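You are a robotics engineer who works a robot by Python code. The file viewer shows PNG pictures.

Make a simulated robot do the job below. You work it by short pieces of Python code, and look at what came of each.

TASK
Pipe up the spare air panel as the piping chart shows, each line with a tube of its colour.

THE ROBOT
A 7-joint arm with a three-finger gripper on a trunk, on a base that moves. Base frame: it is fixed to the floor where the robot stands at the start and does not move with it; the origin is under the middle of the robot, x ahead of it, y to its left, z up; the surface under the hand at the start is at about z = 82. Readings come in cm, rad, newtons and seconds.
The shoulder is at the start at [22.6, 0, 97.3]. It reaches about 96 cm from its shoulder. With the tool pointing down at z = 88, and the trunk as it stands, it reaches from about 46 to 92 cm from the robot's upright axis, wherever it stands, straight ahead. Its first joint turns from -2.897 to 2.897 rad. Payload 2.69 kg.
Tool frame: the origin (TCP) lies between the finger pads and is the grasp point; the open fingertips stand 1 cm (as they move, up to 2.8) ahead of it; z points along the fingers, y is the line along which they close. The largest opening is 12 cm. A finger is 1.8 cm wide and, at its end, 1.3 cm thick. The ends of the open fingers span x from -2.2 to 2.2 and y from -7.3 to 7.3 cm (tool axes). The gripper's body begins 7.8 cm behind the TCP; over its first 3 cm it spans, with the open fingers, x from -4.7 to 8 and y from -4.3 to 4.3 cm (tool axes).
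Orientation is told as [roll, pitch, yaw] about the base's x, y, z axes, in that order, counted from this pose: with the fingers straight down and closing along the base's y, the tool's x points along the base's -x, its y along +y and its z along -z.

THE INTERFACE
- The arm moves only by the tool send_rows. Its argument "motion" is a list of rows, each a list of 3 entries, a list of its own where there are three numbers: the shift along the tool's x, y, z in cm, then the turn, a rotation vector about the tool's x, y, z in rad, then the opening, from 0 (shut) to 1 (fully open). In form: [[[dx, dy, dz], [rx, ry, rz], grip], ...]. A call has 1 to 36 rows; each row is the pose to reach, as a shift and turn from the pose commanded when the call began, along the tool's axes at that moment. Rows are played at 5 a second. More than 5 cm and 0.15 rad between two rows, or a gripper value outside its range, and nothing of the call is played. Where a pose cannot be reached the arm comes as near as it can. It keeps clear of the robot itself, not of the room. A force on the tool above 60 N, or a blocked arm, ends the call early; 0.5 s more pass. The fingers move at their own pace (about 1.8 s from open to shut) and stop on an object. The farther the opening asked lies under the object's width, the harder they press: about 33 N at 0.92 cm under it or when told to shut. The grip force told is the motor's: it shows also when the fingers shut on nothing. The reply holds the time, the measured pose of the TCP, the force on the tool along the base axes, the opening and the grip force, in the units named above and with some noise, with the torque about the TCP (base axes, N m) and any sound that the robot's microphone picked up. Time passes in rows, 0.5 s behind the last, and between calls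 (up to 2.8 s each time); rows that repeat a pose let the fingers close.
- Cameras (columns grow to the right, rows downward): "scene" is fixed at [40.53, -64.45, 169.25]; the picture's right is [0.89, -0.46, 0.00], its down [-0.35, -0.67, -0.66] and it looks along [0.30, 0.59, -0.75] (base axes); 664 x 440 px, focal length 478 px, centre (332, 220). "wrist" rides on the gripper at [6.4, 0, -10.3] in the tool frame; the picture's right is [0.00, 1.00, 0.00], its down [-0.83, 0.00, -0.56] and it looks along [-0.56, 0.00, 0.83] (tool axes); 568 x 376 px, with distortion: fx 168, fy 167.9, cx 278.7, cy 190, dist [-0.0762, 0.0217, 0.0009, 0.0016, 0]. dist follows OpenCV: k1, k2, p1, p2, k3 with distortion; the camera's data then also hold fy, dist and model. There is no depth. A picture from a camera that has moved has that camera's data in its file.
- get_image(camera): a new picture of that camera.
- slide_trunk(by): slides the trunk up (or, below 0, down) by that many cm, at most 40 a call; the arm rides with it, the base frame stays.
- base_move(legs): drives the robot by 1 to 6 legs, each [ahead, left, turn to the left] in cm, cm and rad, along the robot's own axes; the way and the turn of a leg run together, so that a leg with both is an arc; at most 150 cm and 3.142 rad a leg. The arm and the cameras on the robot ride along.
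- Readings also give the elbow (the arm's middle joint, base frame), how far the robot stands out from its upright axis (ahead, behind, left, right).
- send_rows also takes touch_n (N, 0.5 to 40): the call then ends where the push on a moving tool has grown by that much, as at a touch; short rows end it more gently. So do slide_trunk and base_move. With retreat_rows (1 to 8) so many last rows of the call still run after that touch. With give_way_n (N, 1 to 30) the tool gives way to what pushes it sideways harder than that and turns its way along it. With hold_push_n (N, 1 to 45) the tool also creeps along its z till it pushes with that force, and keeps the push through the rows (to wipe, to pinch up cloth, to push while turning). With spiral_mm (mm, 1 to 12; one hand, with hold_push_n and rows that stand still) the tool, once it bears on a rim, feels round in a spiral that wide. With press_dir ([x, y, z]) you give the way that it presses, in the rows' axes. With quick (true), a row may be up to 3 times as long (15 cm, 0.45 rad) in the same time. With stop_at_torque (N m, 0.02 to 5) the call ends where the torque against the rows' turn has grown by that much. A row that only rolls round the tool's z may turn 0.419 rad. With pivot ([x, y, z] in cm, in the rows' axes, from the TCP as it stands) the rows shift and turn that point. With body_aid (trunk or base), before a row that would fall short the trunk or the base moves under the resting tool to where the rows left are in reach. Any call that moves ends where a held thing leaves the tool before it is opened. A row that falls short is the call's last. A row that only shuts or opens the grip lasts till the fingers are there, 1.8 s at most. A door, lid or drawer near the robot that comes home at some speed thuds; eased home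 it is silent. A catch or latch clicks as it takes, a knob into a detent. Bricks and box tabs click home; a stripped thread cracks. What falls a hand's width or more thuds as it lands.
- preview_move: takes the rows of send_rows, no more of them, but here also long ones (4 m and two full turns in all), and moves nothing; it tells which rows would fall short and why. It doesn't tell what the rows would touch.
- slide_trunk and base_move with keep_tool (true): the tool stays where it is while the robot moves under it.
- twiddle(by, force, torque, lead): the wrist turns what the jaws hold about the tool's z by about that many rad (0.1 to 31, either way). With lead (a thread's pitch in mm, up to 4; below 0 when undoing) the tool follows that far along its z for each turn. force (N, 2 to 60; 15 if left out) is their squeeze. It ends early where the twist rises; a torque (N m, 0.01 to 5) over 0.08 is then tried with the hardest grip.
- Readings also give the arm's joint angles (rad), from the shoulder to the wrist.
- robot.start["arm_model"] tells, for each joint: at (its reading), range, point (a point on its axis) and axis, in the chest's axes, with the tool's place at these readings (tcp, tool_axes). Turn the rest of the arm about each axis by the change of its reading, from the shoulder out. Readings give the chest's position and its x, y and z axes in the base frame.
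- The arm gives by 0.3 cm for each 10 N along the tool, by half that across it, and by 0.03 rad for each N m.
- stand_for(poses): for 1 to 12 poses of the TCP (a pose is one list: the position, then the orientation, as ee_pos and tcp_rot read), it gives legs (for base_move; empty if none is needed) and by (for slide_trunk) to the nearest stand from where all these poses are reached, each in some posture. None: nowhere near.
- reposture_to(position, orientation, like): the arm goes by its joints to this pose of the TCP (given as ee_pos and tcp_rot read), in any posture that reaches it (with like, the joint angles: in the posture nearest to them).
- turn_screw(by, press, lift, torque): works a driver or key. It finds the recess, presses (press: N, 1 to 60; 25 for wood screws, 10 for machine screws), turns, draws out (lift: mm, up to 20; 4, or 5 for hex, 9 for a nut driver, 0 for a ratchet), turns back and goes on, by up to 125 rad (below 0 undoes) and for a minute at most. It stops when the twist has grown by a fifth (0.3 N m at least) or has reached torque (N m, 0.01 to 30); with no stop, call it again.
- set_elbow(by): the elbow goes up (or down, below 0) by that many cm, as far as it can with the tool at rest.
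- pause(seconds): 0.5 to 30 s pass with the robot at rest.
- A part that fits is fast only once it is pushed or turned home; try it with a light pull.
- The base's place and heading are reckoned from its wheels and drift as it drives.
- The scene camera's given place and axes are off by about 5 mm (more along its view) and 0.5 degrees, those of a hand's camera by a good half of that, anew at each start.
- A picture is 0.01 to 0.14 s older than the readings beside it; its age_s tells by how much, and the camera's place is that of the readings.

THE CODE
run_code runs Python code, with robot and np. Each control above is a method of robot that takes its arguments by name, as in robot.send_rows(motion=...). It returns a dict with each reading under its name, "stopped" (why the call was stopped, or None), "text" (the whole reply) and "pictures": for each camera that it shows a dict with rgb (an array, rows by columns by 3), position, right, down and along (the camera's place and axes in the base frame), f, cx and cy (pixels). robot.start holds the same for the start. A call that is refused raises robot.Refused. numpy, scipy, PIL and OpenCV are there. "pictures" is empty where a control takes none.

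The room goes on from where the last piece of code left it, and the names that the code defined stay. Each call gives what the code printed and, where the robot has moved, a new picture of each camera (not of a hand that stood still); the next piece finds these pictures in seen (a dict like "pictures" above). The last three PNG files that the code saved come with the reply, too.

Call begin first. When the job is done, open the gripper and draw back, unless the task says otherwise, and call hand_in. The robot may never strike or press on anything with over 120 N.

Request:
begin()

```text
The code runs in /workdir/runs/start0.
time: 0.0
ee_pos: [57.35, 1.12, 107.31]
tcp_rot: [-0.001, 0.0, -0.001]
ft_force: [-0.4, -0.4, -0.2]
torque: [0.03, 0.0, -0.02]
opening: 11.99
grasp_force: 0.1
joint angles: [-1.101, 1.981, 0.902, 1.871, 0.918, 2.011, 2.077]
elbow: [39.39, 27.5, 113.73]
trunk travel left (down, up): [-55.0, 6.3]
robot x, y, heading: [0.22, -0.22, -0.001]
stands out: [62.3, 30.6, 34.0, 30.6]
chest position: [12.69, 0.07, 97.41]
chest axes: [[1.0, 0.0, 0.0], [0.0, 1.0, 0.0], [0.0, 0.0, 1.0]]
at 0 s; pictures: scene, wrist
```

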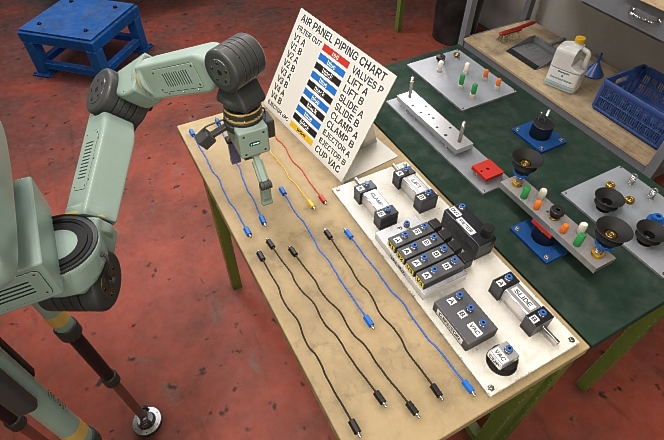

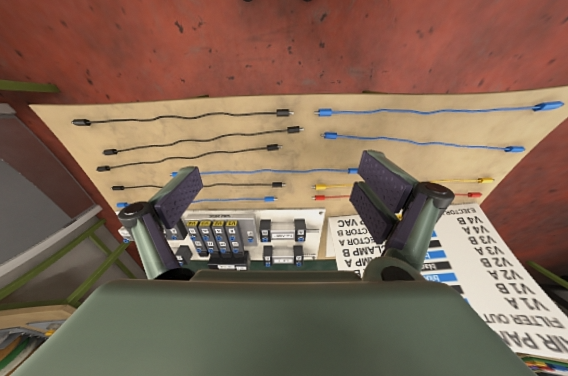

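```python
from PIL import Image
import cv2
print({k:(v if k!='pictures' else None) for k,v in robot.start.items()})
P=robot.start['pictures']
for k,p in P.items(): print(k,{a:(b if a!='rgb' else b.shape) for a,b in p.items()})
im=Image.fromarray(P['scene']['rgb'])
im.crop((250,0,420,190)).resize((170*6,190*6),Image.LANCZOS).save('chart.png')
im.crop((320,140,600,410)).resize((280*4,270*4),Image.LANCZOS).save('panel.png')
```

```text
{'stopped': None, 'text': 'time: 0.0\nee_pos: [57.35, 1.12, 107.31]\ntcp_rot: [-0.001, 0.0, -0.001]\nft_force: [-0.4, -0.4, -0.2]\ntorque: [0.03, 0.0, -0.02]\nopening: 11.99\ngrasp_force: 0.1\njoint angles: [-1.101, 1.981, 0.902, 1.871, 0.918, 2.011, 2.077]\nelbow: [39.39, 27.5, 113.73]\ntrunk travel left (down, up): [-55.0, 6.3]\nrobot x, y, heading: [0.22, -0.22, -0.001]\nstands out: [62.3, 30.6, 34.0, 30.6]\nchest position: [12.69, 0.07, 97.41]\nchest axes: [[1.0, 0.0, 0.0], [0.0, 1.0, 0.0], [0.0, 0.0, 1.0]]', 'time': 0.0, 'ee_pos': [57.35, 1.12, 107.31], 'tcp_rot': [-0.001, 0.0, -0.001], 'ft_force': [-0.4, -0.4, -0.2], 'torque': [0.03, 0.0, -0.02], 'opening': 11.99, 'grasp_force': 0.1, 'joint angles': [-1.101, 1.981, 0.902, 1.871, 0.918, 2.011, 2.077], 'elbow': [39.39, 27.5, 113.73], 'trunk travel left (down, up)': [-55.0, 6.3], 'robot x, y, heading': [0.22, -0.22, -0.001], 'stands out': [62.3, 30.6, 34.0, 30.6], 'chest position': [12.69, 0.07, 97.41], 'chest axes': [[1.0, 0.0, 0.0], [0.0, 1.0, 0.0], [0.0, 0.0, 1.0]], 'pictures': None, 'arm_model': {'at': [-1.10183, 1.98165, 0.90146, 1.87082, 0.91787, 2.00992, 2.07729], 'range': [[-2.86234, 2.86234], [-1.15192, 2.16421], [-2.56563, 2.56563], [0.03491, 2.56563], [-2.86234, 2.86234], [-2.00713, 2.00713], [-3.00197, 3.00197]], 'point': [[10.0, 0.0, 10.0], [10.0, 0.0, 0.0], [14.48, 8.83, 4.31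], [26.99, 27.41, 16.39], [34.06, 20.45, 23.23], [44.8, 1.07, 33.64], [44.8, 1.07, 26.64]], 'axis': [[0.0, 0.0, -1.0], [0.892, -0.452, 0.0], [0.4144, 0.8178, 0.3994], [0.695, -0.001, -0.719], [0.4388, -0.7916, 0.4253], [0.8747, 0.4847, -0.0002], [-0.0001, -0.0002, -1.0]], 'slides': [False, False, False, False, False, False, False], 'tcp': [44.79, 1.06, 10.1], 'tool_axes': [[-1.0, 0.0004, 0.0001], [0.0004, 1.0, -0.0002], [-0.0001, -0.0002, -1.0]]}}
scene {'position': array([ 40.53, -64.45, 169.25]), 'right': array([ 0.8873, -0.4611,  0.    ]), 'down': array([-0.3461, -0.6661, -0.6607]), 'along': array([ 0.3047,  0.5863, -0.7506]), 'f': 478.1, 'cx': 332.0, 'cy': 220.0, 'age_s': 0.069, 'rgb': (440, 664, 3)}
wrist {'position': array([ 51.05,   1.13, 117.8 ]), 'right': array([-4.7e-03,  1.0e+00,  4.0e-04]), 'down': array([0.8309, 0.0036, 0.5565]), 'along': array([ 0.5565,  0.003 , -0.8309]), 'f': 168.0, 'cx': 278.7, 'cy': 190.0, 'fy': 167.9, 'dist': array([-0.0762,  0.0217,  0.0009,  0.0016,  0.    ]), 'model': 'radial', 'age_s': 0.051, 'rgb': (376, 568, 3)}
at 0 s; pictures: chart.png, panel.png
```

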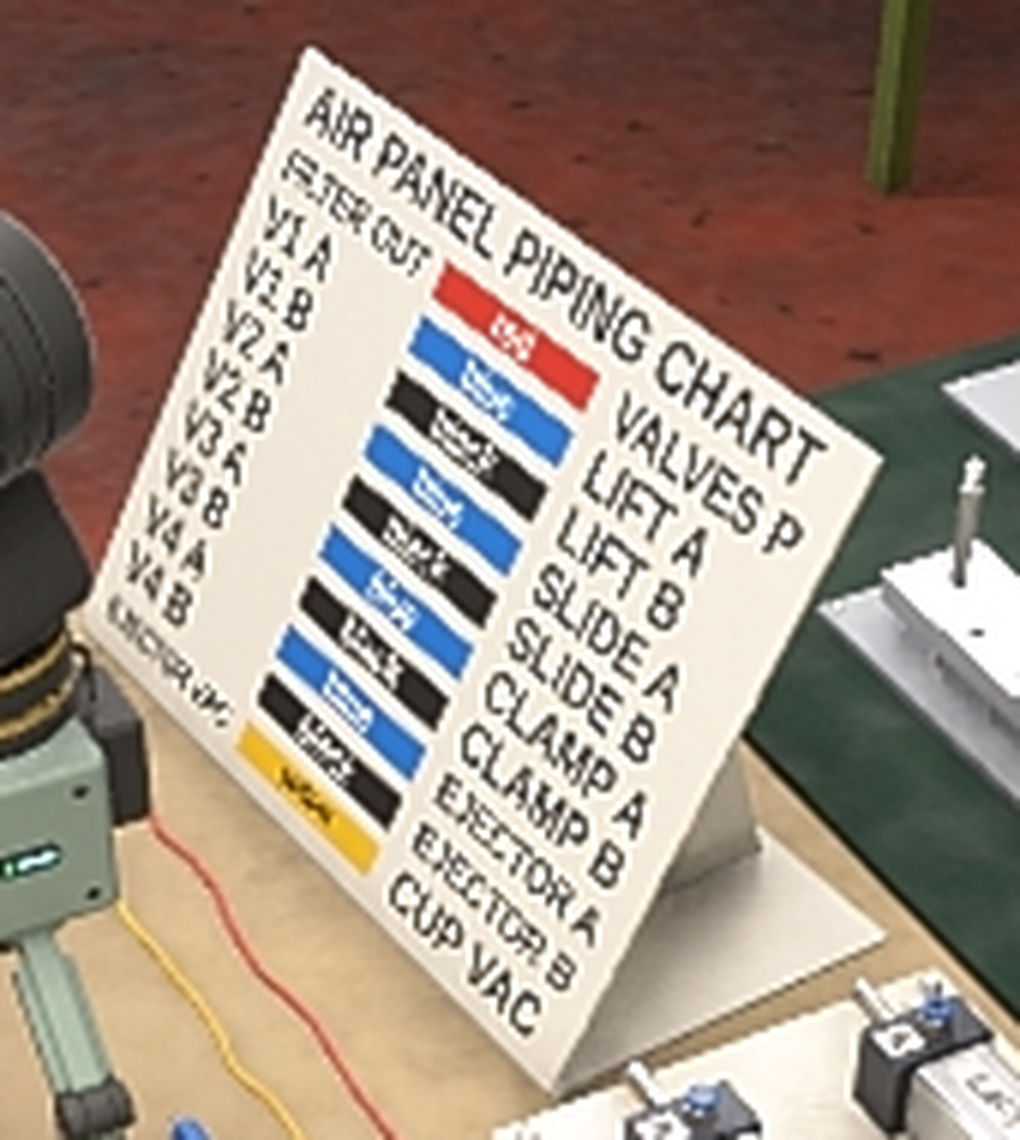

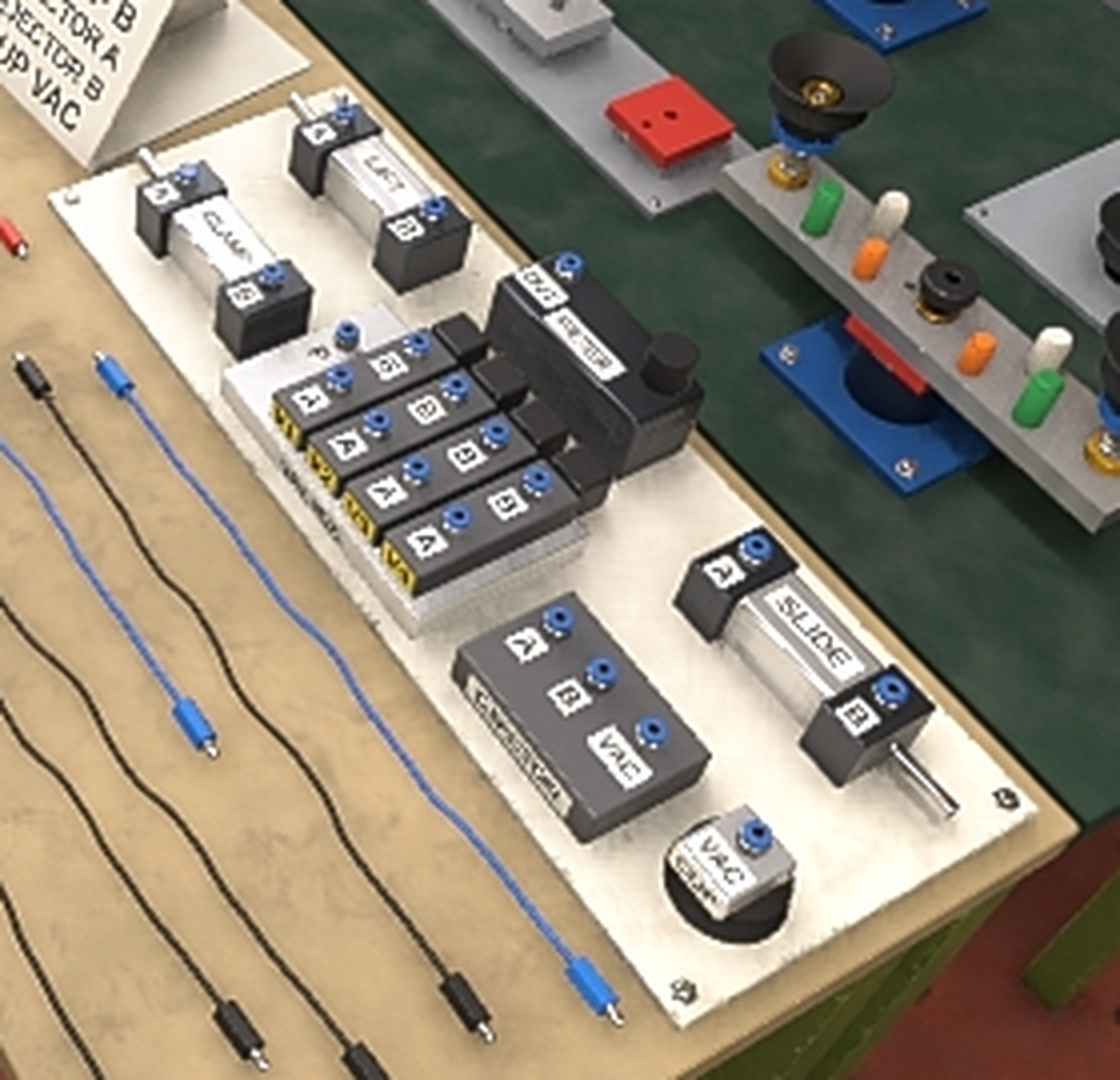

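```python
from scipy.spatial.transform import Rotation as Rot
R0=np.diag([-1.,1,-1])
def rpy2R(r): return Rot.from_euler('xyz',r).as_matrix()@R0
def R2rpy(R): return Rot.from_matrix(R@R0.T).as_euler('xyz')
def ray(p,u,v):
    if 'dist' in p:
        K=np.array([[p['f'],0,p['cx']],[0,p['fy'],p['cy']],[0,0,1.]])
        x,y=cv2.undistortPointsIter(np.array([[[u,v]]],float),K,np.array(p['dist'],float),None,None,(cv2.TERM_CRITERIA_COUNT|cv2.TERM_CRITERIA_EPS,50,1e-9))[0,0]
    else:
        x,y=(u-p['cx'])/p['f'],(v-p['cy'])/p['f']
    d=x*p['right']+y*p['down']+p['along']
    return np.array(p['position'],float),d/np.linalg.norm(d)
def onz(p,u,v,z):
    o,d=ray(p,u,v); return o+d*(z-o[2])/d[2]
def proj(p,X):
    X=np.atleast_2d(X)-p['position']
    c=np.stack([X@p['right'],X@p['down'],X@p['along']],-1)
    x,y=c[:,0]/c[:,2],c[:,1]/c[:,2]
    if 'dist' in p:
        k1,k2,p1,p2,k3=p['dist']; r2=x*x+y*y; g=1+k1*r2+k2*r2*r2+k3*r2**3
        x,y=x*g+2*p1*x*y+p2*(r2+2*x*x), y*g+p1*(r2+2*y*y)+2*p2*x*y
        return np.stack([p['f']*x+p['cx'],p['fy']*y+p['cy']],-1)
    return np.stack([p['f']*x+p['cx'],p['f']*y+p['cy']],-1)
def tri(obs):
    A=np.zeros((3,3));b=np.zeros(3)
    for p,u,v in obs:
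        o,d=ray(p,u,v);M=np.eye(3)-np.outer(d,d);A+=M;b+=M@o
    X=np.linalg.solve(A,b)
    return X,[np.round(proj(p,X)[0]-[u,v],1) for p,u,v in obs]
def ortho(p,x0,x1,y0,y1,z,s=20):
    # rows: x from x1 (top) to x0; cols: y from y1 (left) to y0
    xs=x1-(np.arange(int((x1-x0)*s))+.5)/s; ys=y1-(np.arange(int((y1-y0)*s))+.5)/s
    X,Y=np.meshgrid(xs,ys,indexing='ij')
    W=np.stack([X,Y,np.full_like(X,z)],-1).reshape(-1,3)
    uv=proj(p,W); bad=((W-p['position'])@p['along'])<0.3*np.linalg.norm(W-p['position'],axis=1); uv[bad]=-10
    uv=uv.reshape(X.shape+(2,)).astype(np.float32)
    return cv2.remap(p['rgb'],uv[...,0],uv[...,1],cv2.INTER_CUBIC)
def grid(img,x0,x1,y0,y1,s,step=5):
    img=img.copy()
    for x in np.arange(np.ceil(x0/step)*step,x1,step):
        r=int((x1-x)*s); cv2.line(img,(0,r),(12,r),(255,0,255),1); cv2.putText(img,'%g'%x,(14,r+4),0,0.45,(255,0,255),1)
        for y in np.arange(np.ceil(y0/step)*step,y1,step):
            c=int((y1-y)*s); cv2.drawMarker(img,(c,r),(255,0,255),cv2.MARKER_CROSS,5)
    for y in np.arange(np.ceil(y0/step)*step,y1,step):
        c=int((y1-y)*s); cv2.line(img,(c,0),(c,12),(255,0,255),1); cv2.putText(img,'%g'%y,(c-10,26),0,0.45,(255,0,255),1)
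    return img
def save(img,n): Image.fromarray(img).save(n)
S0=P['scene'];W0=P['wrist']
save(grid(ortho(S0,40,105,-55,60,82,12),40,105,-55,60,12),'o1.png')
save(grid(ortho(W0,40,105,-55,60,82,12),40,105,-55,60,12),'o2.png')
```

```text
at 0 s; pictures: o1.png, o2.png
```

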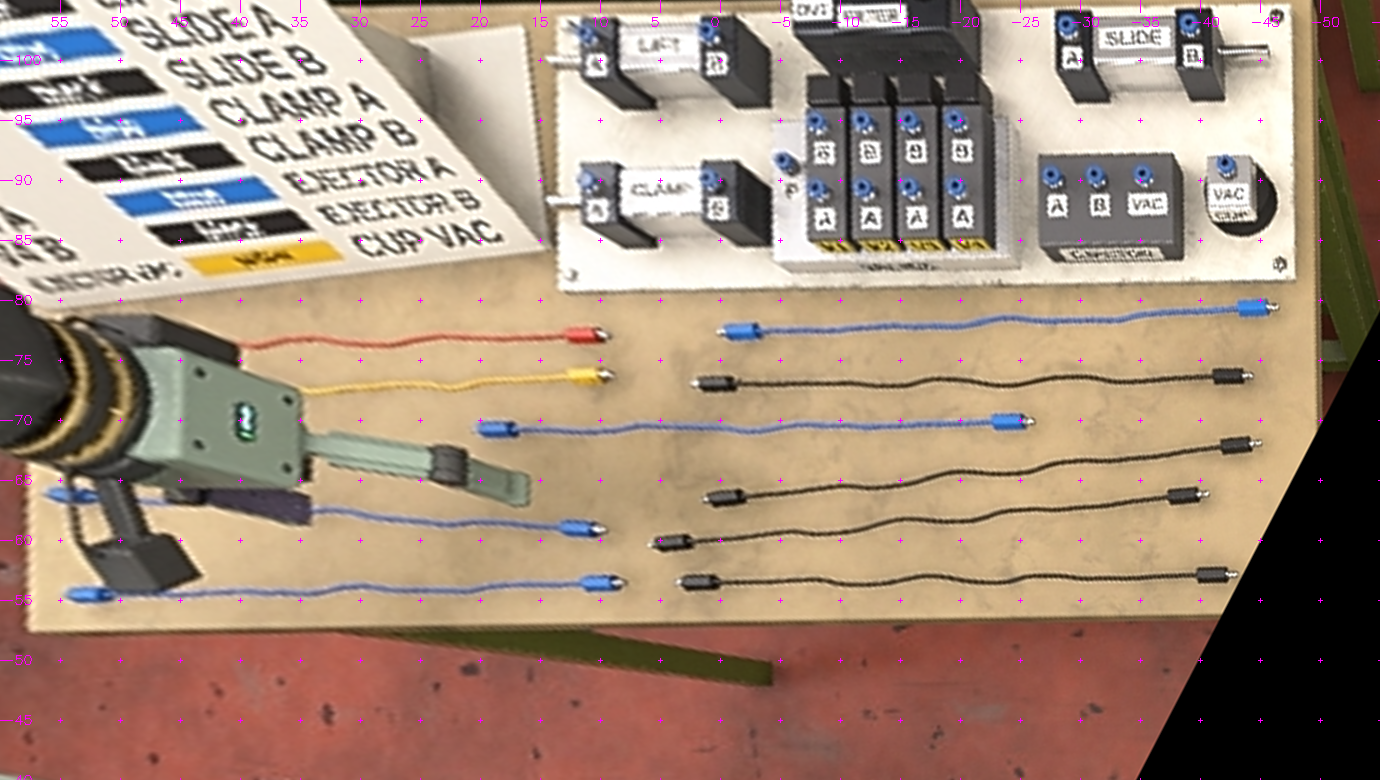

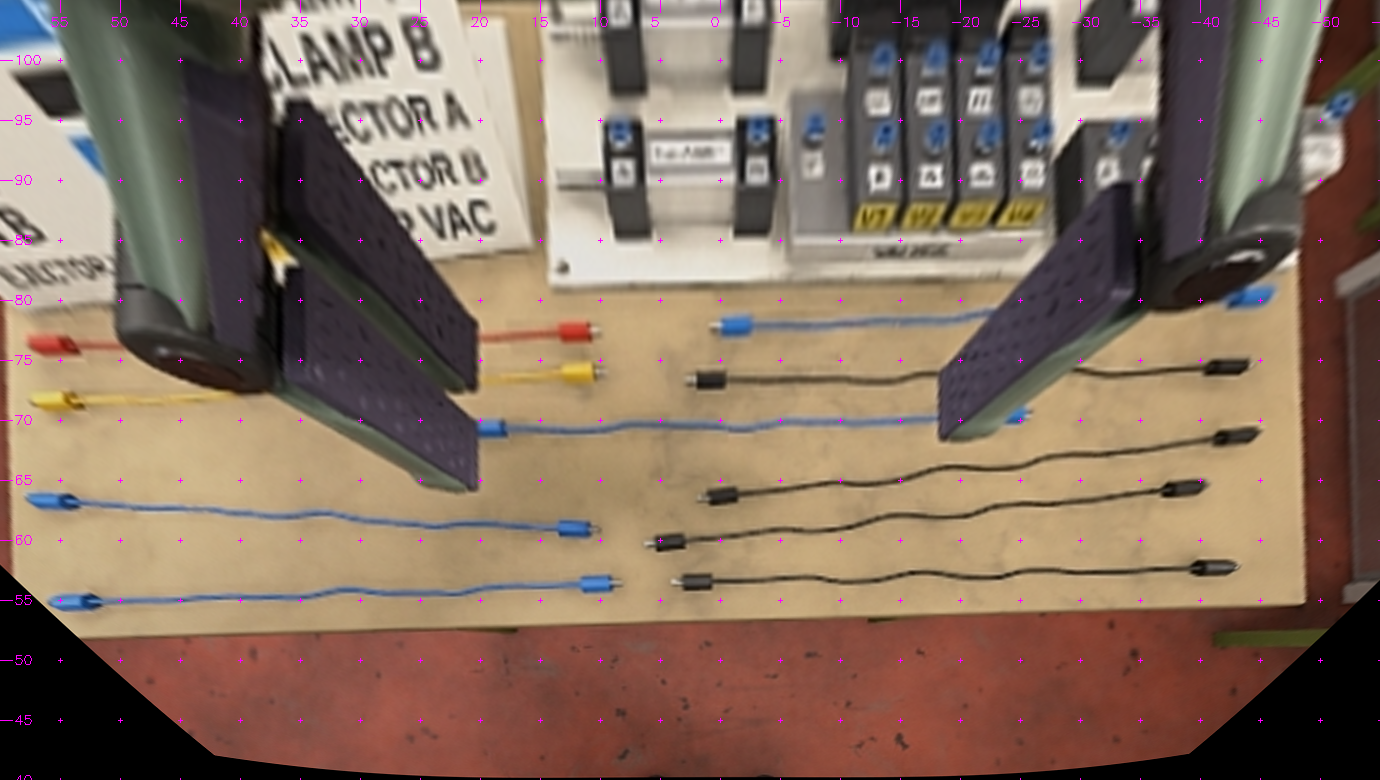

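```python
ST={'r':robot.start,'g':1.0}
def upd(r):
    if 'ee_pos' in r: ST['r']=r
    return r
def pose():
    r=ST['r']; return np.array(r['ee_pos'],float),rpy2R(r['tcp_rot'])
def brief(r=None):
    r=r or ST['r']
    print('t',r['time'],'pos',r['ee_pos'],'rot',r['tcp_rot'],'F',r['ft_force'],'T',r['torque'],'open',r['opening'],'gf',r['grasp_force'],'q',r['joint angles'],'elb',r['elbow'],'stop',r['stopped'])
    known=('time','ee_pos','tcp_rot','ft_force','torque','opening','grasp_force','joint angles','elbow','trunk travel','robot x','stands out','chest')
    for l in r['text'].split('\n'):
        if not l.startswith(known): print('   >',l)
def mkrows(way,g=None,step=3.0,rstep=0.12,start=None):
    p0,Rr=start or pose(); rows=[]; pa,Ra=p0,Rr
    g=ST['g'] if g is None else g
    for pb,Rb in way:
        pb=np.array(pb,float); Rb=Ra if Rb is None else Rb
        rv=Rot.from_matrix(Ra.T@Rb).as_rotvec()
        n=max(1,int(np.ceil(max(np.linalg.norm(pb-pa)/step,np.linalg.norm(rv)/rstep))))
        for i in range(1,n+1):
            p=pa+(pb-pa)*i/n; R=Ra@Rot.from_rotvec(rv*i/n).as_matrix()
            rows.append((p,R))
        pa,Ra=pb,Rb
    return rows
def rel(rows,g,start=None):
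    p0,Rr=start or pose()
    return [[(Rr.T@(p-p0)).tolist(),Rot.from_matrix(Rr.T@R).as_rotvec().tolist(),float(g)] for p,R in rows]
def path(way,g=None,step=3.0,rstep=0.12,hold=0,quiet=False,**kw):
    g=ST['g'] if g is None else g
    rows=mkrows(way,g,step,rstep); rows+= [rows[-1]]*hold
    while rows:
        # chunk, keeping the turn per call under ~2.5 rad
        p0,Rr=pose(); n=0
        while n<min(36,len(rows)) and (n==0 or Rot.from_matrix(Rr.T@rows[n][1]).magnitude()<2.0): n+=1
        ch,rows=rows[:n],rows[n:]
        r=upd(robot.send_rows(motion=rel(ch,g),**kw)); ST['g']=g
        if r['stopped']: break
        if np.linalg.norm(np.array(r['ee_pos'])-ch[-1][0])>1.0 and not kw.get('hold_push_n'): print('FELL SHORT'); break
    if not quiet or r['stopped']: brief(r)
    return r
def move(p,R=None,**kw): return path([(p,R)],**kw)
def grip(g,n=1,quiet=False):
    r=upd(robot.send_rows(motion=[[[0,0,0],[0,0,0],float(g)]]*n)); ST['g']=g
    if not quiet: brief(r)
    return r
def prev(way,g=None):
    rows=mkrows(way,g,step=15,rstep=0.4)
    r=robot.preview_move(motion=rel(rows,ST['g'])); print(r['text'] if isinstance(r,dict) else r); return r
def pic(c='wrist'):
    r=robot.get_image(camera=c); upd(r); return r['pictures'][c]
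def zoom(p,u0,v0,u1,v1,k=6,n='z.png',ticks=True):
    img=p['rgb'] if isinstance(p,dict) else p
    u0,v0,u1,v1=[int(round(a)) for a in (u0,v0,u1,v1)]
    im=np.array(Image.fromarray(img).crop((u0,v0,u1,v1)).resize(((u1-u0)*k,(v1-v0)*k),Image.BICUBIC))
    if ticks:
        for u in range((u0//10+1)*10,u1,10):
            c=int((u-u0+.5)*k); cv2.line(im,(c,0),(c,8),(255,0,255),1)
            if u%20==0 or k>5: cv2.putText(im,str(u),(c-12,20),0,0.4,(255,0,255),1)
        for v in range((v0//10+1)*10,v1,10):
            c=int((v-v0+.5)*k); cv2.line(im,(0,c),(8,c),(255,0,255),1)
            if v%20==0 or k>5: cv2.putText(im,str(v),(10,c+4),0,0.4,(255,0,255),1)
    if n: save(im,n)
    return im
r=move([72,3,92],rpy2R([0,0,0]),g=0.5)
print(r.keys(), r['pictures'].keys())
w=pic(); W1=w
zoom(w,150,60,420,260,4,'z.png')
```

```text
t 2.1 pos [72.08, 2.93, 91.99] rot [0.001, 0.008, 0.0] F [-0.2, -0.6, 0.4] T [0.0, -0.02, -0.01] open 5.99 gf 0.1 q [-0.946, 1.827, 1.325, 1.696, 1.274, 1.778, 2.33] elb [45.65, 25.95, 107.27] stop None
   > joints allow a turn about the tool's z of: [0.698, -5.411]
dict_keys(['stopped', 'text', 'time', 'ee_pos', 'tcp_rot', 'ft_force', 'torque', 'opening', 'grasp_force', 'joint angles', 'elbow', "joints allow a turn about the tool's z of", 'trunk travel left (down, up)', 'robot x, y, heading', 'stands out', 'chest position', 'chest axes', 'pictures']) dict_keys([])
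at 2 s; pictures: scene, wrist, z.png
```

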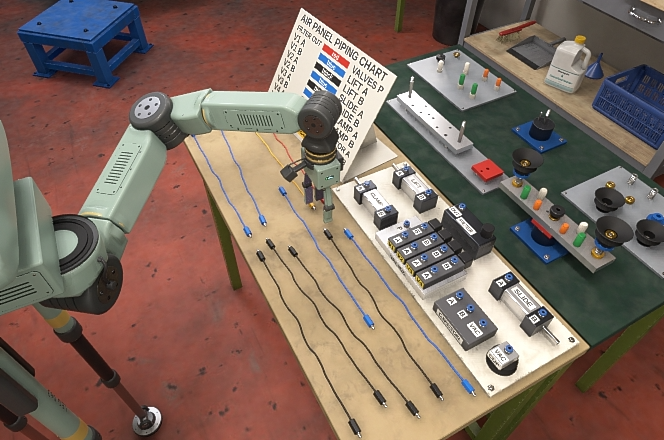

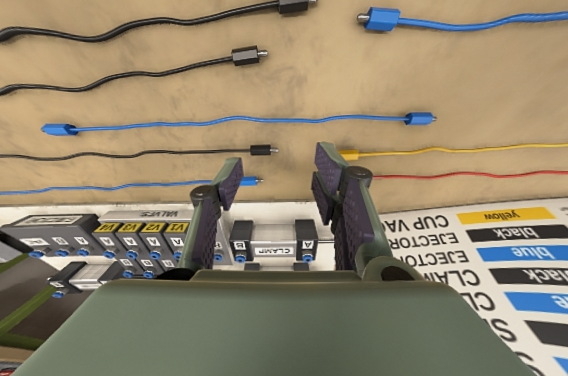

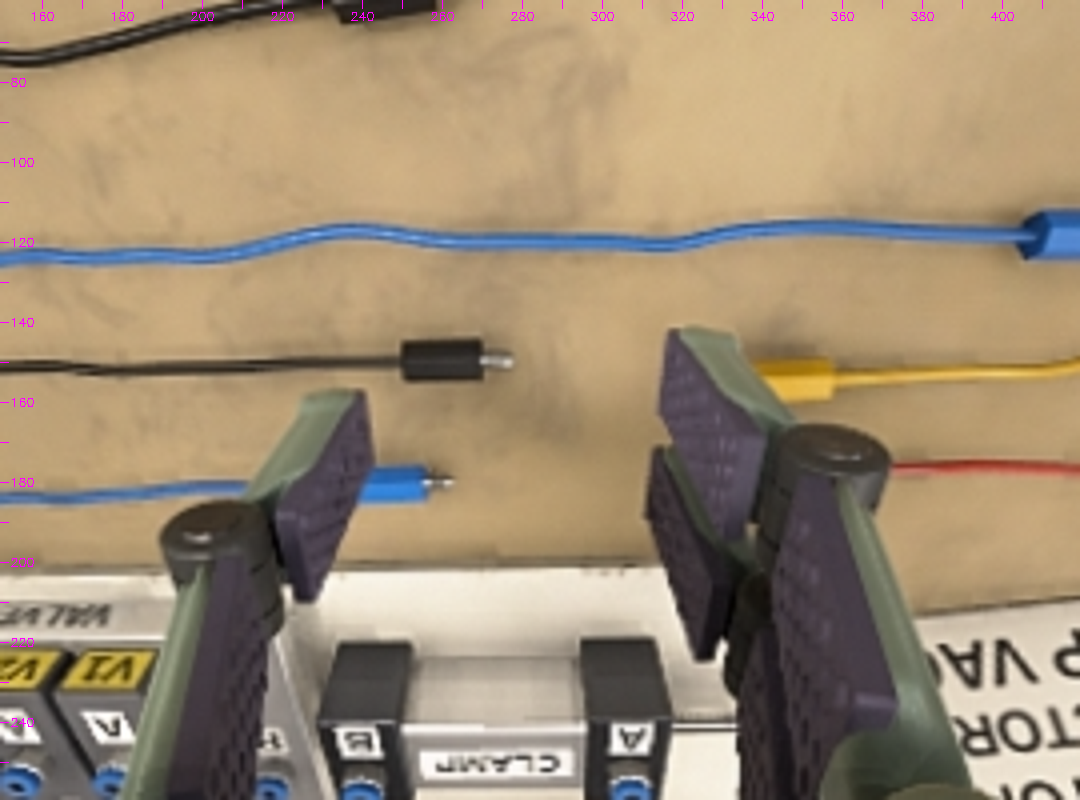

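```python
r=move([66,0,102],rpy2R([0,0,0]),g=0.5)
r=upd(robot.base_move(legs=[[14,-12,0]])); print(r['text'])
for i in range(4):
    r=upd(robot.pause(seconds=0.5)); print(r['ee_pos'],r['tcp_rot'],r['ft_force'],r['robot x, y, heading'])
```

```text
t 3.6 pos [65.76, 0.11, 102.0] rot [-0.003, -0.01, -0.001] F [1.4, -0.1, -0.1] T [0.0, 0.0, -0.04] open 5.99 gf 0.0 q [-0.981, 1.962, 1.127, 1.751, 1.086, 1.892, 2.204] elb [43.63, 25.55, 112.63] stop None
   > joints allow a turn about the tool's z of: [0.873, -5.236]
time: 5.4
ee_pos: [79.88, -12.43, 101.97]
tcp_rot: [-0.004, -0.006, -0.006]
ft_force: [0.2, 0.0, -0.2]
torque: [-0.02, 0.02, 0.02]
opening: 5.99
grasp_force: 0.2
joint angles: [-0.981, 1.962, 1.129, 1.749, 1.086, 1.892, 2.204]
elbow: [57.38, 13.0, 112.28]
trunk travel left (down, up): [-55.0, 6.4]
robot x, y, heading: [14.2, -12.23, -0.008]
stands out: [70.9, 30.6, 32.2, 30.6]
chest position: [26.72, -12.37, 97.31]
chest axes: [[1.0, -0.0032, -0.0002], [0.0032, 1.0, 0.0], [0.0002, 0.0, 1.0]]
[79.91, -12.48, 101.98] [-0.004, -0.006, -0.006] [-0.2, -0.3, -0.4] [14.25, -12.27, -0.008]
[79.91, -12.48, 101.98] [-0.004, -0.006, -0.006] [0.4, 0.3, -0.4] [14.25, -12.27, -0.008]
[79.91, -12.48, 101.98] [-0.004, -0.006, -0.006] [0.3, -0.3, 0.5] [14.25, -12.27, -0.008]
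[79.91, -12.48, 101.98] [-0.004, -0.006, -0.006] [0.0, -0.3, 0.3] [14.25, -12.27, -0.008]
at 7 s; pictures: scene, wrist
```

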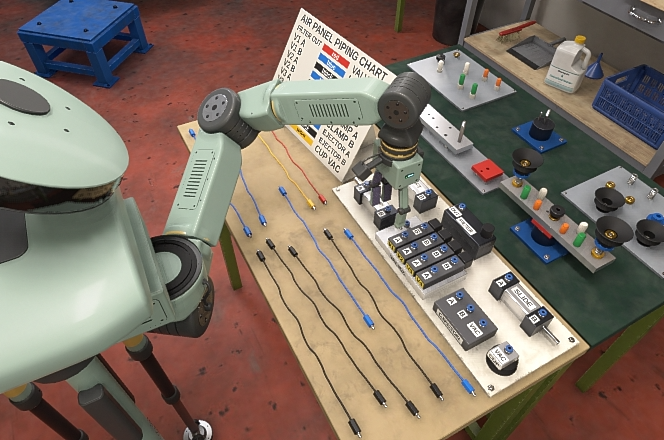

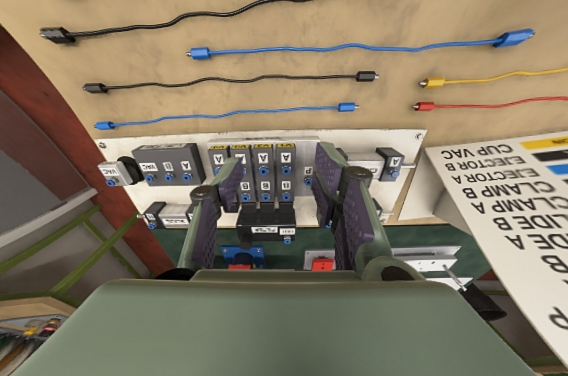

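```python
SV=[]
Rv=rpy2R([0,0,0])
for p in [(84,1,97),(93,1,97),(100,1,99),(100,-12,99),(92,-12,97),(84,-14,96),(84,-24,96),(93,-24,97),(99,-32,97),(92,-38,96),(84,-38,96)]:
    r=move(p,Rv,g=1.0,quiet=True)
    w=pic(); SV.append((w,pose())); print(p,ST['r']['ee_pos'],ST['r']['tcp_rot'],ST['r']['elbow'],ST['r']['trunk travel left (down, up)'])
def mont(imgs,cols):
    h=max(i.shape[0] for i in imgs);w=max(i.shape[1] for i in imgs)
    rows=(len(imgs)+cols-1)//cols; M=np.zeros((rows*h,cols*w,3),np.uint8)
    for k,i in enumerate(imgs): M[(k//cols)*h:(k//cols)*h+i.shape[0],(k%cols)*w:(k%cols)*w+i.shape[1]]=i
    return M
save(mont([w['rgb'][:280] for w,_ in SV],3),'m.png')
```

```text
(84, 1, 97) [84.12, 1.03, 96.96] [-0.004, -0.003, 0.002] [53.75, 17.28, 109.28] [-55.0, 6.4]
(93, 1, 97) [92.97, 0.98, 97.02] [0.002, 0.008, 0.001] [60.56, 11.93, 109.11] [-55.0, 6.4]
(100, 1, 99) [99.97, 0.97, 98.83] [0.002, -0.001, -0.006] [65.96, 4.03, 110.03] [-55.0, 6.4]
(100, -12, 99) [100.09, -12.13, 99.19] [0.001, 0.0, 0.004] [67.99, -0.21, 110.16] [-55.0, 6.4]
(92, -12, 97) [91.87, -11.63, 97.08] [-0.002, -0.008, 0.003] [63.7, 8.4, 109.36] [-55.0, 6.4]
(84, -14, 96) [84.2, -14.14, 95.8] [0.004, 0.002, -0.005] [60.8, 11.66, 109.61] [-55.0, 6.4]
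(84, -24, 96) [83.68, -23.82, 96.01] [-0.001, 0.002, 0.006] [64.79, 5.72, 110.68] [-55.0, 6.4]
(93, -24, 97) [93.04, -24.22, 97.08] [0.002, 0.006, -0.004] [68.23, -0.17, 110.41] [-55.0, 6.4]
(99, -32, 97) [99.28, -32.09, 97.19] [-0.002, 0.0, -0.001] [70.66, -12.9, 109.61] [-55.0, 6.4]
(92, -38, 96) [91.96, -37.79, 95.89] [-0.002, -0.009, 0.004] [70.54, -10.11, 109.87] [-55.0, 6.4]
(84, -38, 96) [83.87, -38.15, 95.99] [-0.002, 0.001, -0.006] [69.87, -5.87, 111.33] [-55.0, 6.4]
at 20 s; pictures: scene, wrist, m.png
```

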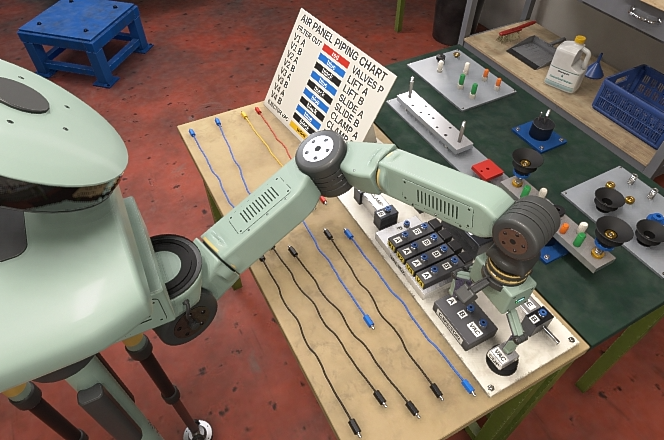

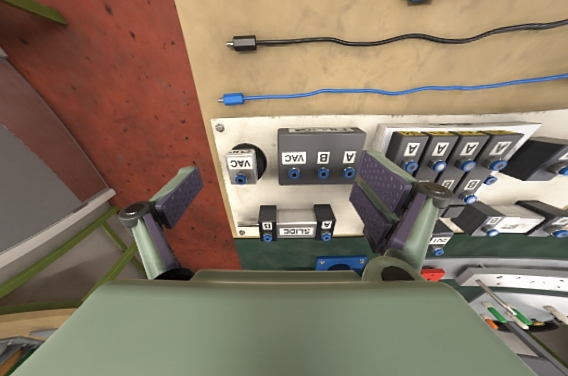

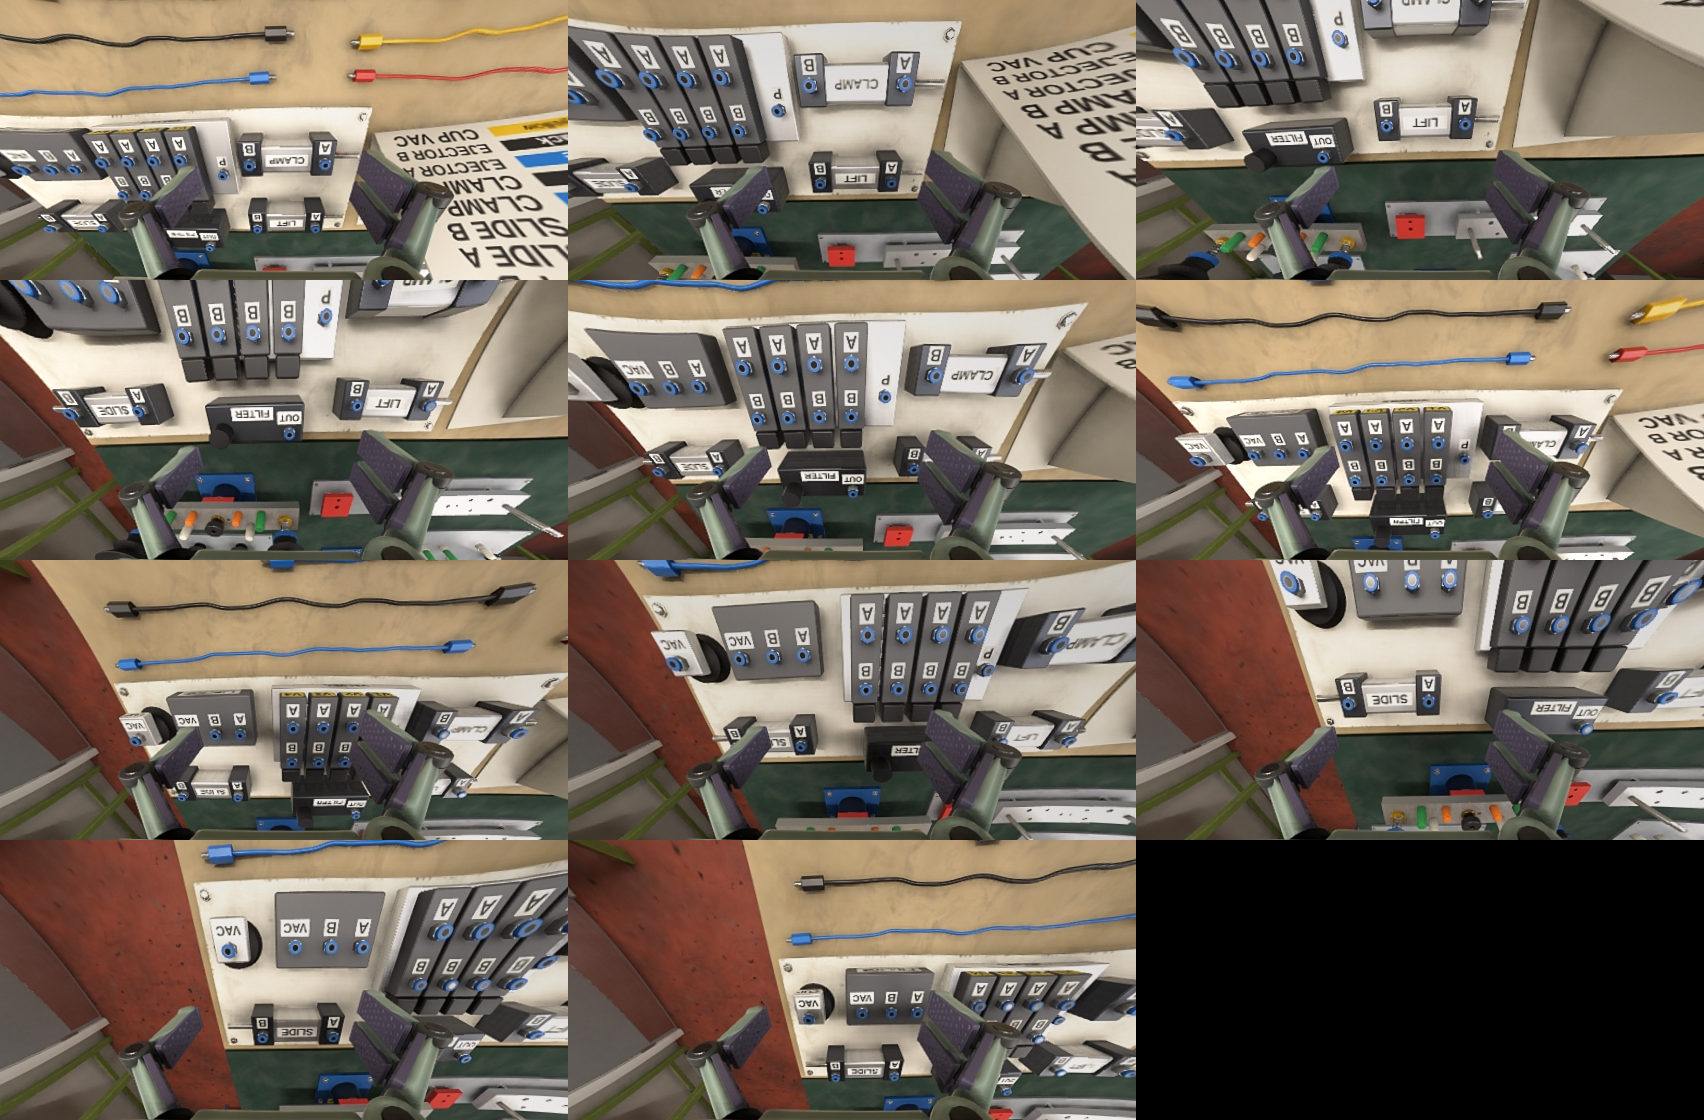

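```python
def M2(X,Y):
    k=(Y//280)*3+X//568; return (SV[k][0],X%568,Y%280)
man={
'CLAMP A':[(325,165),(904,85),(1027,376),(1586,449)],
'CLAMP B':[(249,165),(810,86),(934,376)],
'LIFT A':[(316,215),(891,184),(1465,125),(430,406)],
'LIFT B':[(258,216),(820,184),(1386,124),(357,403)],
'FILTER OUT':[(1323,157),(289,434),(853,493),(1435,534)],
'P':[(223,175),(779,110),(1339,38),(325,316),(885,397),(1465,459)],
'V1 A':[(179,161),(722,77),(851,364),(1438,444)],
'V2 A':[(684,77),(815,364),(1407,444),(942,635)],
'V3 A':[(645,77),(779,365),(1376,444),(905,635)],
'V4 A':[(606,77),(743,366),(1346,444),(867,635),(292,728)],
'V1 B':[(738,132),(288,332),(851,418),(1436,481),(1294,56)],
'V2 B':[(709,132),(253,333),(820,418),(1409,480),(931,689)],
'V3 B':[(680,133),(218,333),(789,418),(1382,480),(899,689)],
'V4 B':[(651,134),(182,334),(758,418),(1356,480),(866,689),(292,762)],
'EJ A':[(698,387),(804,656),(362,947),(918,1013),(240,734)],
'EJ B':[(670,388),(773,657),(331,947),(891,1013),(215,735)],
'EJ VAC':[(637,389),(740,659),(295,947),(862,1013)],
'CUP':[(675,664),(229,950),(809,1018),(1291,580)],
'SLIDE A':[(138,411),(1428,708),(333,1037),(238,798)],
'SLIDE B':[(70,413),(1347,708),(262,1038),(835,1077)]}
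PORT={}
for k,v in man.items():
    X,e=tri([M2(*a) for a in v]); PORT[k]=X; print(k,X.round(2),np.abs(e).max())
for nm,v in {'screw FL':[(362,117),(950,34),(1067,319)],'screw FR':[(124,691),(659,608),(205,895),(788,968)]}.items():
    print(nm,tri([M2(*a) for a in v]))
```

```text
CLAMP A [86.5   6.76 88.73] 3.0
CLAMP B [86.87 -2.68 87.93] 0.9
LIFT A [98.29  7.82 86.57] 7.5
LIFT B [98.18 -2.35 86.86] 7.0
FILTER OUT [101.67 -10.69  89.47] 0.5
P [89.36 -7.05 86.11] 1.3
V1 A [ 85.98 -11.3   88.57] 0.7
V2 A [ 85.97 -14.87  88.75] 0.9
V3 A [ 86.01 -18.46  88.79] 2.3
V4 A [ 86.07 -22.15  88.57] 2.4
V1 B [ 91.17 -11.16  88.79] 2.1
V2 B [ 91.2  -14.72  88.74] 0.5
V3 B [ 91.22 -18.29  88.72] 1.1
V4 B [ 91.25 -21.94  88.59] 1.7
EJ A [ 87.93 -28.85  87.03] 1.6
EJ B [ 88.01 -32.3   87.03] 1.0
EJ VAC [ 88.1  -36.11  87.13] 0.8
CUP [ 88.2  -42.78  88.24] 1.7
SLIDE A [ 99.2  -30.38  88.18] 5.0
SLIDE B [ 99.39 -40.04  88.12] 3.3
screw FL (array([81.57373685, 12.50418651, 83.23208514]), [array([ 0.2, -0.5]), array([-0.4, -0.7]), array([-0.6,  1.7])])
screw FR (array([ 83.02471718, -46.08338727,  83.16606008]), [array([-0.4,  1.1]), array([0.8, 1. ]), array([ 0.6, -0.2]), array([-0.3, -1.6])])
at 20 s; pictures: none, as the robot has not moved
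```

```python
def patch(p,X,half=1.6,s=20): return ortho(p,X[0]-half,X[0]+half,X[1]-half,X[1]+half,X[2],s)
rows=[]
for k,X in PORT.items():
    row=[cv2.resize(patch(w,X),(64,64)) for w,_ in SV]
    lab=np.zeros((64,110,3),np.uint8); cv2.putText(lab,k,(2,35),0,0.5,(255,255,255),1)
    rows.append(np.hstack([lab]+row))
save(np.hstack([np.vstack(rows[:10]),np.vstack(rows[10:])]),'m.png')
for k in ['LIFT A','LIFT B','SLIDE A','SLIDE B','CLAMP A']: print(k,tri([M2(*a) for a in man[k]]))
for w,(p,R) in SV: print(R.T@(w['position']-p), R.T@w['along'],R.T@w['right'],w['age_s'])
```

```text
LIFT A (array([98.28511294,  7.81956251, 86.57428327]), [array([1.1, 7.5]), array([ 2.1, -6.7]), array([ 0.8, -1.3]), array([-6.3, -0.1])])
LIFT B (array([98.18233316, -2.34572628, 86.86497591]), [array([-0.1,  7. ]), array([ 1.9, -7. ]), array([ 1.4, -0.8]), array([-4.1, -0.2])])
SLIDE A (array([ 99.19746782, -30.3791048 ,  88.18427747]), [array([1.8, 2.1]), array([-0.3, -5. ]), array([-0.5,  1.3]), array([-0.1,  1.1])])
SLIDE B (array([ 99.38694661, -40.04231755,  88.1205277 ]), [array([1.5, 1.9]), array([-0.1, -3.3]), array([-0.3,  0.6]), array([-0.1,  0.5])])
CLAMP A (array([86.49732516,  6.76496279, 88.72557263]), [array([-0.3,  0.8]), array([ 1.6, -3. ]), array([1.6, 0.9]), array([-3. ,  0.1])])
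[  6.4984576    0.03114123 -10.4797509 ] [-0.55470998  0.00461385  0.83205607] [ 0.00500536  1.00001114 -0.00221506] 0.033
[  6.39451402   0.10740814 -10.54898829] [-0.55716574  0.00228855  0.83047553] [0.00729896 1.00000548 0.00215841] 0.036
[  6.48010993   0.09193107 -10.43632234] [-0.55634309  0.00438121  0.83096718] [ 0.00569657  0.99998861 -0.00140573] 0.039
[  6.48994808   0.03646992 -10.50996879] [-0.55771554  0.00193906  0.83010235] [0.00569993 1.0000299  0.00140003] 0.042
[  6.21745092  -0.08183967 -10.36992798] [-0.55446819  0.00338101  0.83215723] [6.92133892e-03 1.00002849e+00 6.44660154e-04] 0.045
[  6.45148675   0.09015711 -10.57684218] [-0.55693815  0.00285445  0.83050585] [ 4.70837351e-03  9.99997762e-01 -1.90612782e-04] 0.047
[  6.50075039   0.03842254 -10.45706307] [-5.55869715e-01  2.05961449e-04  8.31190133e-01] [0.00449304 0.99994821 0.00270905] 0.05
[  6.27411815   0.10636409 -10.60235484] [-5.54996470e-01  6.36219812e-04  8.31887951e-01] [1.41018487e-03 1.00000378e+00 3.08437460e-04] 0.02
[  6.36024682   0.2229194  -10.36046656] [-5.55201922e-01  1.86031881e-05  8.31701626e-01] [0.0028    1.0000031 0.0017   ] 0.023
[  6.37517748  -0.01525551 -10.56779444] [-0.5554475   0.00271144  0.83152888] [ 3.91238935e-03  1.00002433e+00 -6.35204349e-04] 0.026
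[  6.07082789   0.03285064 -10.39402086] [-0.557831    0.00320189  0.82993784] [ 4.69868505e-03  9.99990409e-01 -6.95281539e-04] 0.029
at 20 s; pictures: m.png
```

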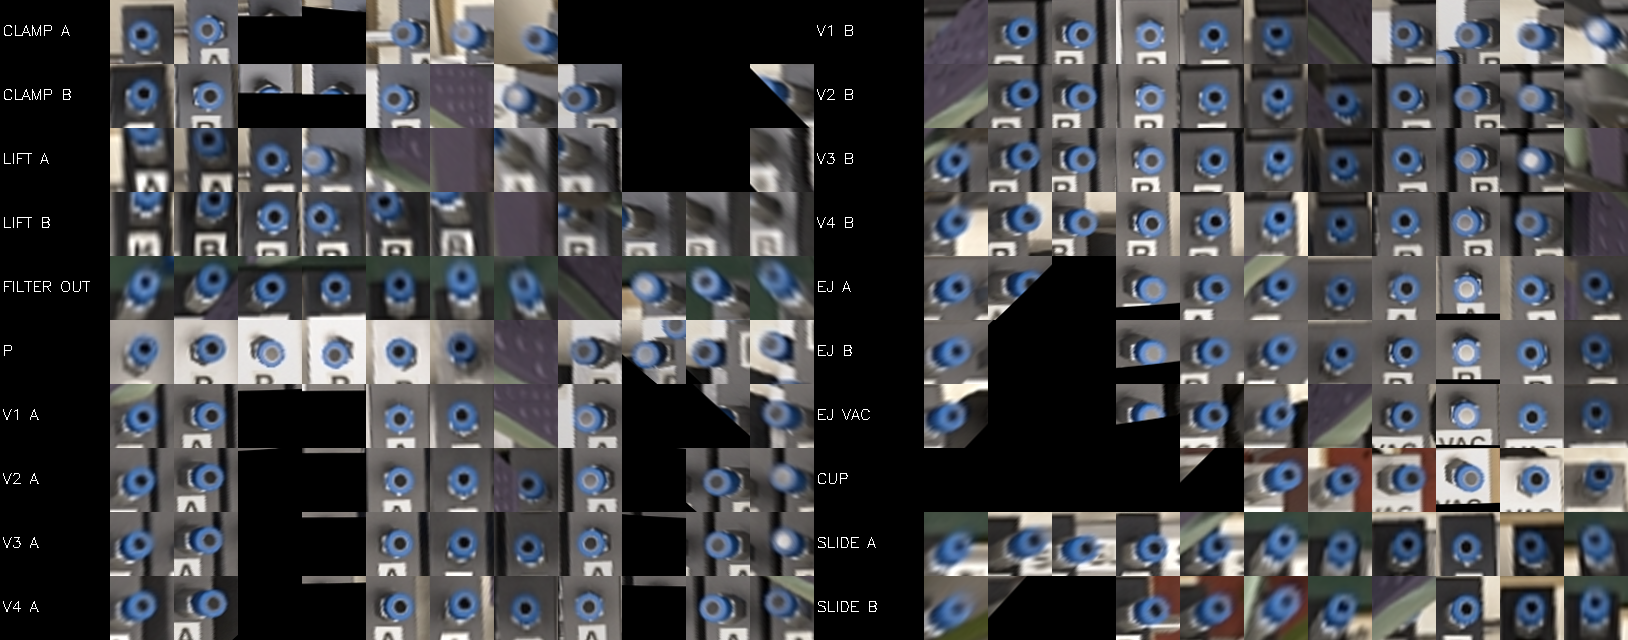

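```python
from scipy.optimize import least_squares
from scipy import ndimage as ndi
def ringdet(p,X,search=0.7,s=40):
    half=1.6
    uv=proj(p,X)[0]
    if not (8<uv[0]<560 and 8<uv[1]<270): return None
    d=X-p['position']; d/=np.linalg.norm(d)
    if d@p['along']<0.45: return None
    I=patch(p,X,half,s).astype(float)
    b=(I[...,2]-I[...,0])
    n=int(0.52*s); yy,xx=np.mgrid[-n:n+1,-n:n+1]/s; rr=np.hypot(xx,yy)
    T=np.where(rr<0.25,-1.,0)+np.where((rr>0.28)&(rr<0.52),1.,0); T[T<0]/=-T[T<0].sum(); T[T>0]/=T[T>0].sum()
    C=cv2.filter2D(b,-1,T); c0=half*s-.5
    YY,XX=np.mgrid[:C.shape[0],:C.shape[1]]; C2=np.where(np.hypot(YY-c0,XX-c0)<search*s,C,-99)
    i,j=np.unravel_index(C2.argmax(),C.shape)
    if C2[i,j]<14: return None
    m=np.clip(C[i-6:i+7,j-6:j+7]-0.85*C[i,j],0,None); di,dj=ndi.center_of_mass(m); i+=di-6;j+=dj-6
    Y=X+np.array([-(i-c0)/s,-(j-c0)/s,0])
    return proj(p,Y)[0],C2.max(),-d[2]
PORT['LIFT A']=np.array([97.6,7.2,88.0]);PORT['LIFT B']=np.array([97.8,-2.5,88.0]);PORT['CLAMP A']=np.array([86.6,7.0,88.0])
for it in range(3):
    OBS=[]
    for k,X in PORT.items():
        o=[]
        for i,(w,_) in enumerate(SV):
            d=ringdet(w,X)
            if d is not None and d[2]>0.6: o.append((i,d[0],d[1]))
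        Xn,e=tri([(SV[i][0],*uv) for i,uv,c in o]); PORT[k]=Xn
        OBS+=[(k,i,uv) for i,uv,c in o]
        if it==2: print(k,Xn.round(2),[(i,int(c),tuple(x)) for (i,uv,c),x in zip(o,[a.tolist() for a in e])])
```

```text
CLAMP A [86.52  6.82 88.48] [(0, 53, (-0.3, 0.2)), (1, 59, (0.6, -1.1)), (4, 49, (0.3, 0.8)), (5, 37, (-0.7, -0.2))]
CLAMP B [86.74 -2.68 88.45] [(0, 57, (-0.3, -0.1)), (1, 60, (0.6, -1.7)), (4, 58, (0.5, 0.3)), (6, 30, (-0.3, 1.3)), (7, 40, (-1.5, -0.1))]
LIFT A [97.95  7.09 88.57] [(0, 22, (-0.2, 0.2)), (1, 33, (0.4, -1.1)), (2, 55, (-0.4, 0.3)), (3, 41, (0.4, 0.6))]
LIFT B [98.24 -2.4  88.5 ] [(0, 23, (-0.4, 0.3)), (1, 40, (0.4, -1.2)), (2, 60, (-0.7, 0.5)), (3, 55, (0.2, 0.6)), (4, 38, (0.4, 0.4)), (5, 24, (-0.0, -0.5))]
FILTER OUT [101.62 -10.71  89.82] [(1, 37, (0.2, -1.3)), (2, 56, (-1.0, 0.4)), (3, 55, (0.5, 0.2)), (4, 36, (0.4, 0.4)), (8, 43, (-0.4, 0.3))]
P [89.36 -7.12 86.5 ] [(0, 41, (-0.5, 0.3)), (1, 54, (0.4, -1.4)), (2, 55, (-1.1, 0.1)), (3, 56, (0.6, 0.7)), (4, 56, (0.6, 0.4)), (5, 33, (0.0, -0.3)), (7, 36, (-0.3, -0.2)), (8, 36, (-1.6, 1.4))]
V1 A [ 85.9  -11.32  88.78] [(0, 57, (-0.8, 0.5)), (1, 62, (0.4, -1.4)), (4, 64, (0.5, 0.5)), (5, 64, (-0.0, -0.1)), (7, 52, (-0.7, 0.5))]
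V2 A [ 85.96 -14.92  88.76] [(0, 57, (-0.9, 0.1)), (1, 64, (0.2, -2.0)), (4, 63, (0.4, -0.0)), (5, 65, (0.2, -0.5)), (6, 35, (0.2, 1.4)), (7, 58, (-0.4, -0.1)), (9, 42, (-2.5, 1.3))]
V3 A [ 86.07 -18.53  88.75] [(0, 53, (-1.1, 0.3)), (1, 62, (0.2, -1.8)), (4, 65, (0.4, 0.1)), (5, 59, (0.2, -0.3)), (6, 50, (-0.1, 1.5)), (7, 61, (-0.3, 0.0)), (9, 47, (-1.9, 1.3)), (10, 32, (0.6, -0.8))]
V4 A [ 86.16 -22.14  88.74] [(0, 51, (-1.3, 0.2)), (1, 62, (0.2, -1.9)), (4, 67, (0.3, 0.2)), (5, 58, (0.4, -0.3)), (6, 52, (-0.1, 1.5)), (7, 57, (-0.2, 0.2)), (9, 53, (-1.3, 1.2)), (10, 36, (0.5, -0.9))]
V1 B [ 91.07 -11.19  88.82] [(1, 63, (0.2, -1.3)), (2, 66, (-1.8, 0.1)), (3, 63, (0.6, 0.8)), (4, 63, (0.4, 0.4)), (5, 42, (0.1, -0.2)), (7, 46, (-0.1, -0.2)), (8, 40, (-0.7, 0.9))]
V2 B [ 91.15 -14.79  88.78] [(1, 62, (0.4, -1.5)), (2, 64, (-1.7, -0.0)), (3, 62, (0.5, 0.4)), (4, 64, (0.3, 0.2)), (5, 46, (0.2, -0.5)), (6, 34, (0.0, 1.2)), (7, 54, (-0.1, -0.2)), (8, 46, (-1.1, 0.6))]
V3 B [ 91.24 -18.38  88.75] [(0, 37, (-0.8, 0.3)), (1, 58, (0.5, -1.7)), (2, 64, (-1.9, -0.2)), (3, 62, (0.8, 0.5)), (4, 67, (0.4, 0.1)), (5, 52, (0.4, -0.5)), (6, 36, (0.2, 1.1)), (7, 58, (0.0, -0.3)), (8, 52, (-0.7, 0.2)), (9, 39, (-0.8, 0.4))]
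V4 B [ 91.34 -21.99  88.75] [(1, 54, (0.2, -1.6)), (2, 63, (-3.1, -0.4)), (3, 66, (0.6, 0.3)), (4, 66, (0.3, 0.0)), (5, 52, (0.4, -0.5)), (6, 37, (0.1, 1.2)), (7, 60, (0.2, -0.3)), (8, 57, (-0.8, 0.1)), (9, 43, (-0.5, 0.5))]
EJ A [ 87.91 -28.91  87.27] [(3, 65, (0.4, 0.3)), (4, 63, (-0.2, -0.1)), (5, 50, (0.3, -0.3)), (6, 40, (-0.0, 1.2)), (7, 59, (0.1, -0.2)), (8, 61, (-0.9, -0.7)), (9, 62, (-0.2, 0.7)), (10, 38, (0.5, -0.8))]
EJ B [ 88.   -32.31  87.25] [(3, 64, (0.3, -0.2)), (4, 61, (-0.3, -0.1)), (5, 48, (0.4, -0.3)), (6, 44, (-0.0, 1.1)), (7, 59, (0.2, -0.1)), (8, 57, (-1.1, -0.7)), (9, 65, (-0.0, 0.7)), (10, 40, (0.3, -0.7))]
EJ VAC [ 88.11 -36.1   87.29] [(4, 60, (-0.6, -0.0)), (5, 45, (0.5, -0.1)), (7, 57, (0.2, 0.0)), (8, 58, (-1.1, -0.8)), (9, 65, (0.2, 0.9)), (10, 41, (0.3, -0.4))]
CUP [ 88.26 -42.94  88.38] [(6, 41, (0.2, 0.7)), (7, 56, (0.7, -0.1)), (8, 61, (-1.4, -1.0)), (9, 67, (0.3, 0.4)), (10, 38, (-0.2, -0.7))]
SLIDE A [ 98.96 -30.44  88.45] [(3, 56, (0.3, 0.1)), (4, 32, (-0.2, 0.2)), (6, 22, (0.1, 0.7)), (7, 41, (0.2, -0.4)), (8, 58, (-1.0, -0.2)), (9, 36, (-0.0, 0.1)), (10, 24, (0.4, -0.5))]
SLIDE B [ 99.23 -39.94  88.44] [(3, 51, (0.4, 0.2)), (8, 64, (-1.0, -0.3)), (9, 40, (0.3, 0.3)), (10, 24, (0.2, -0.3))]
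at 20 s; pictures: none, as the robot has not moved
```

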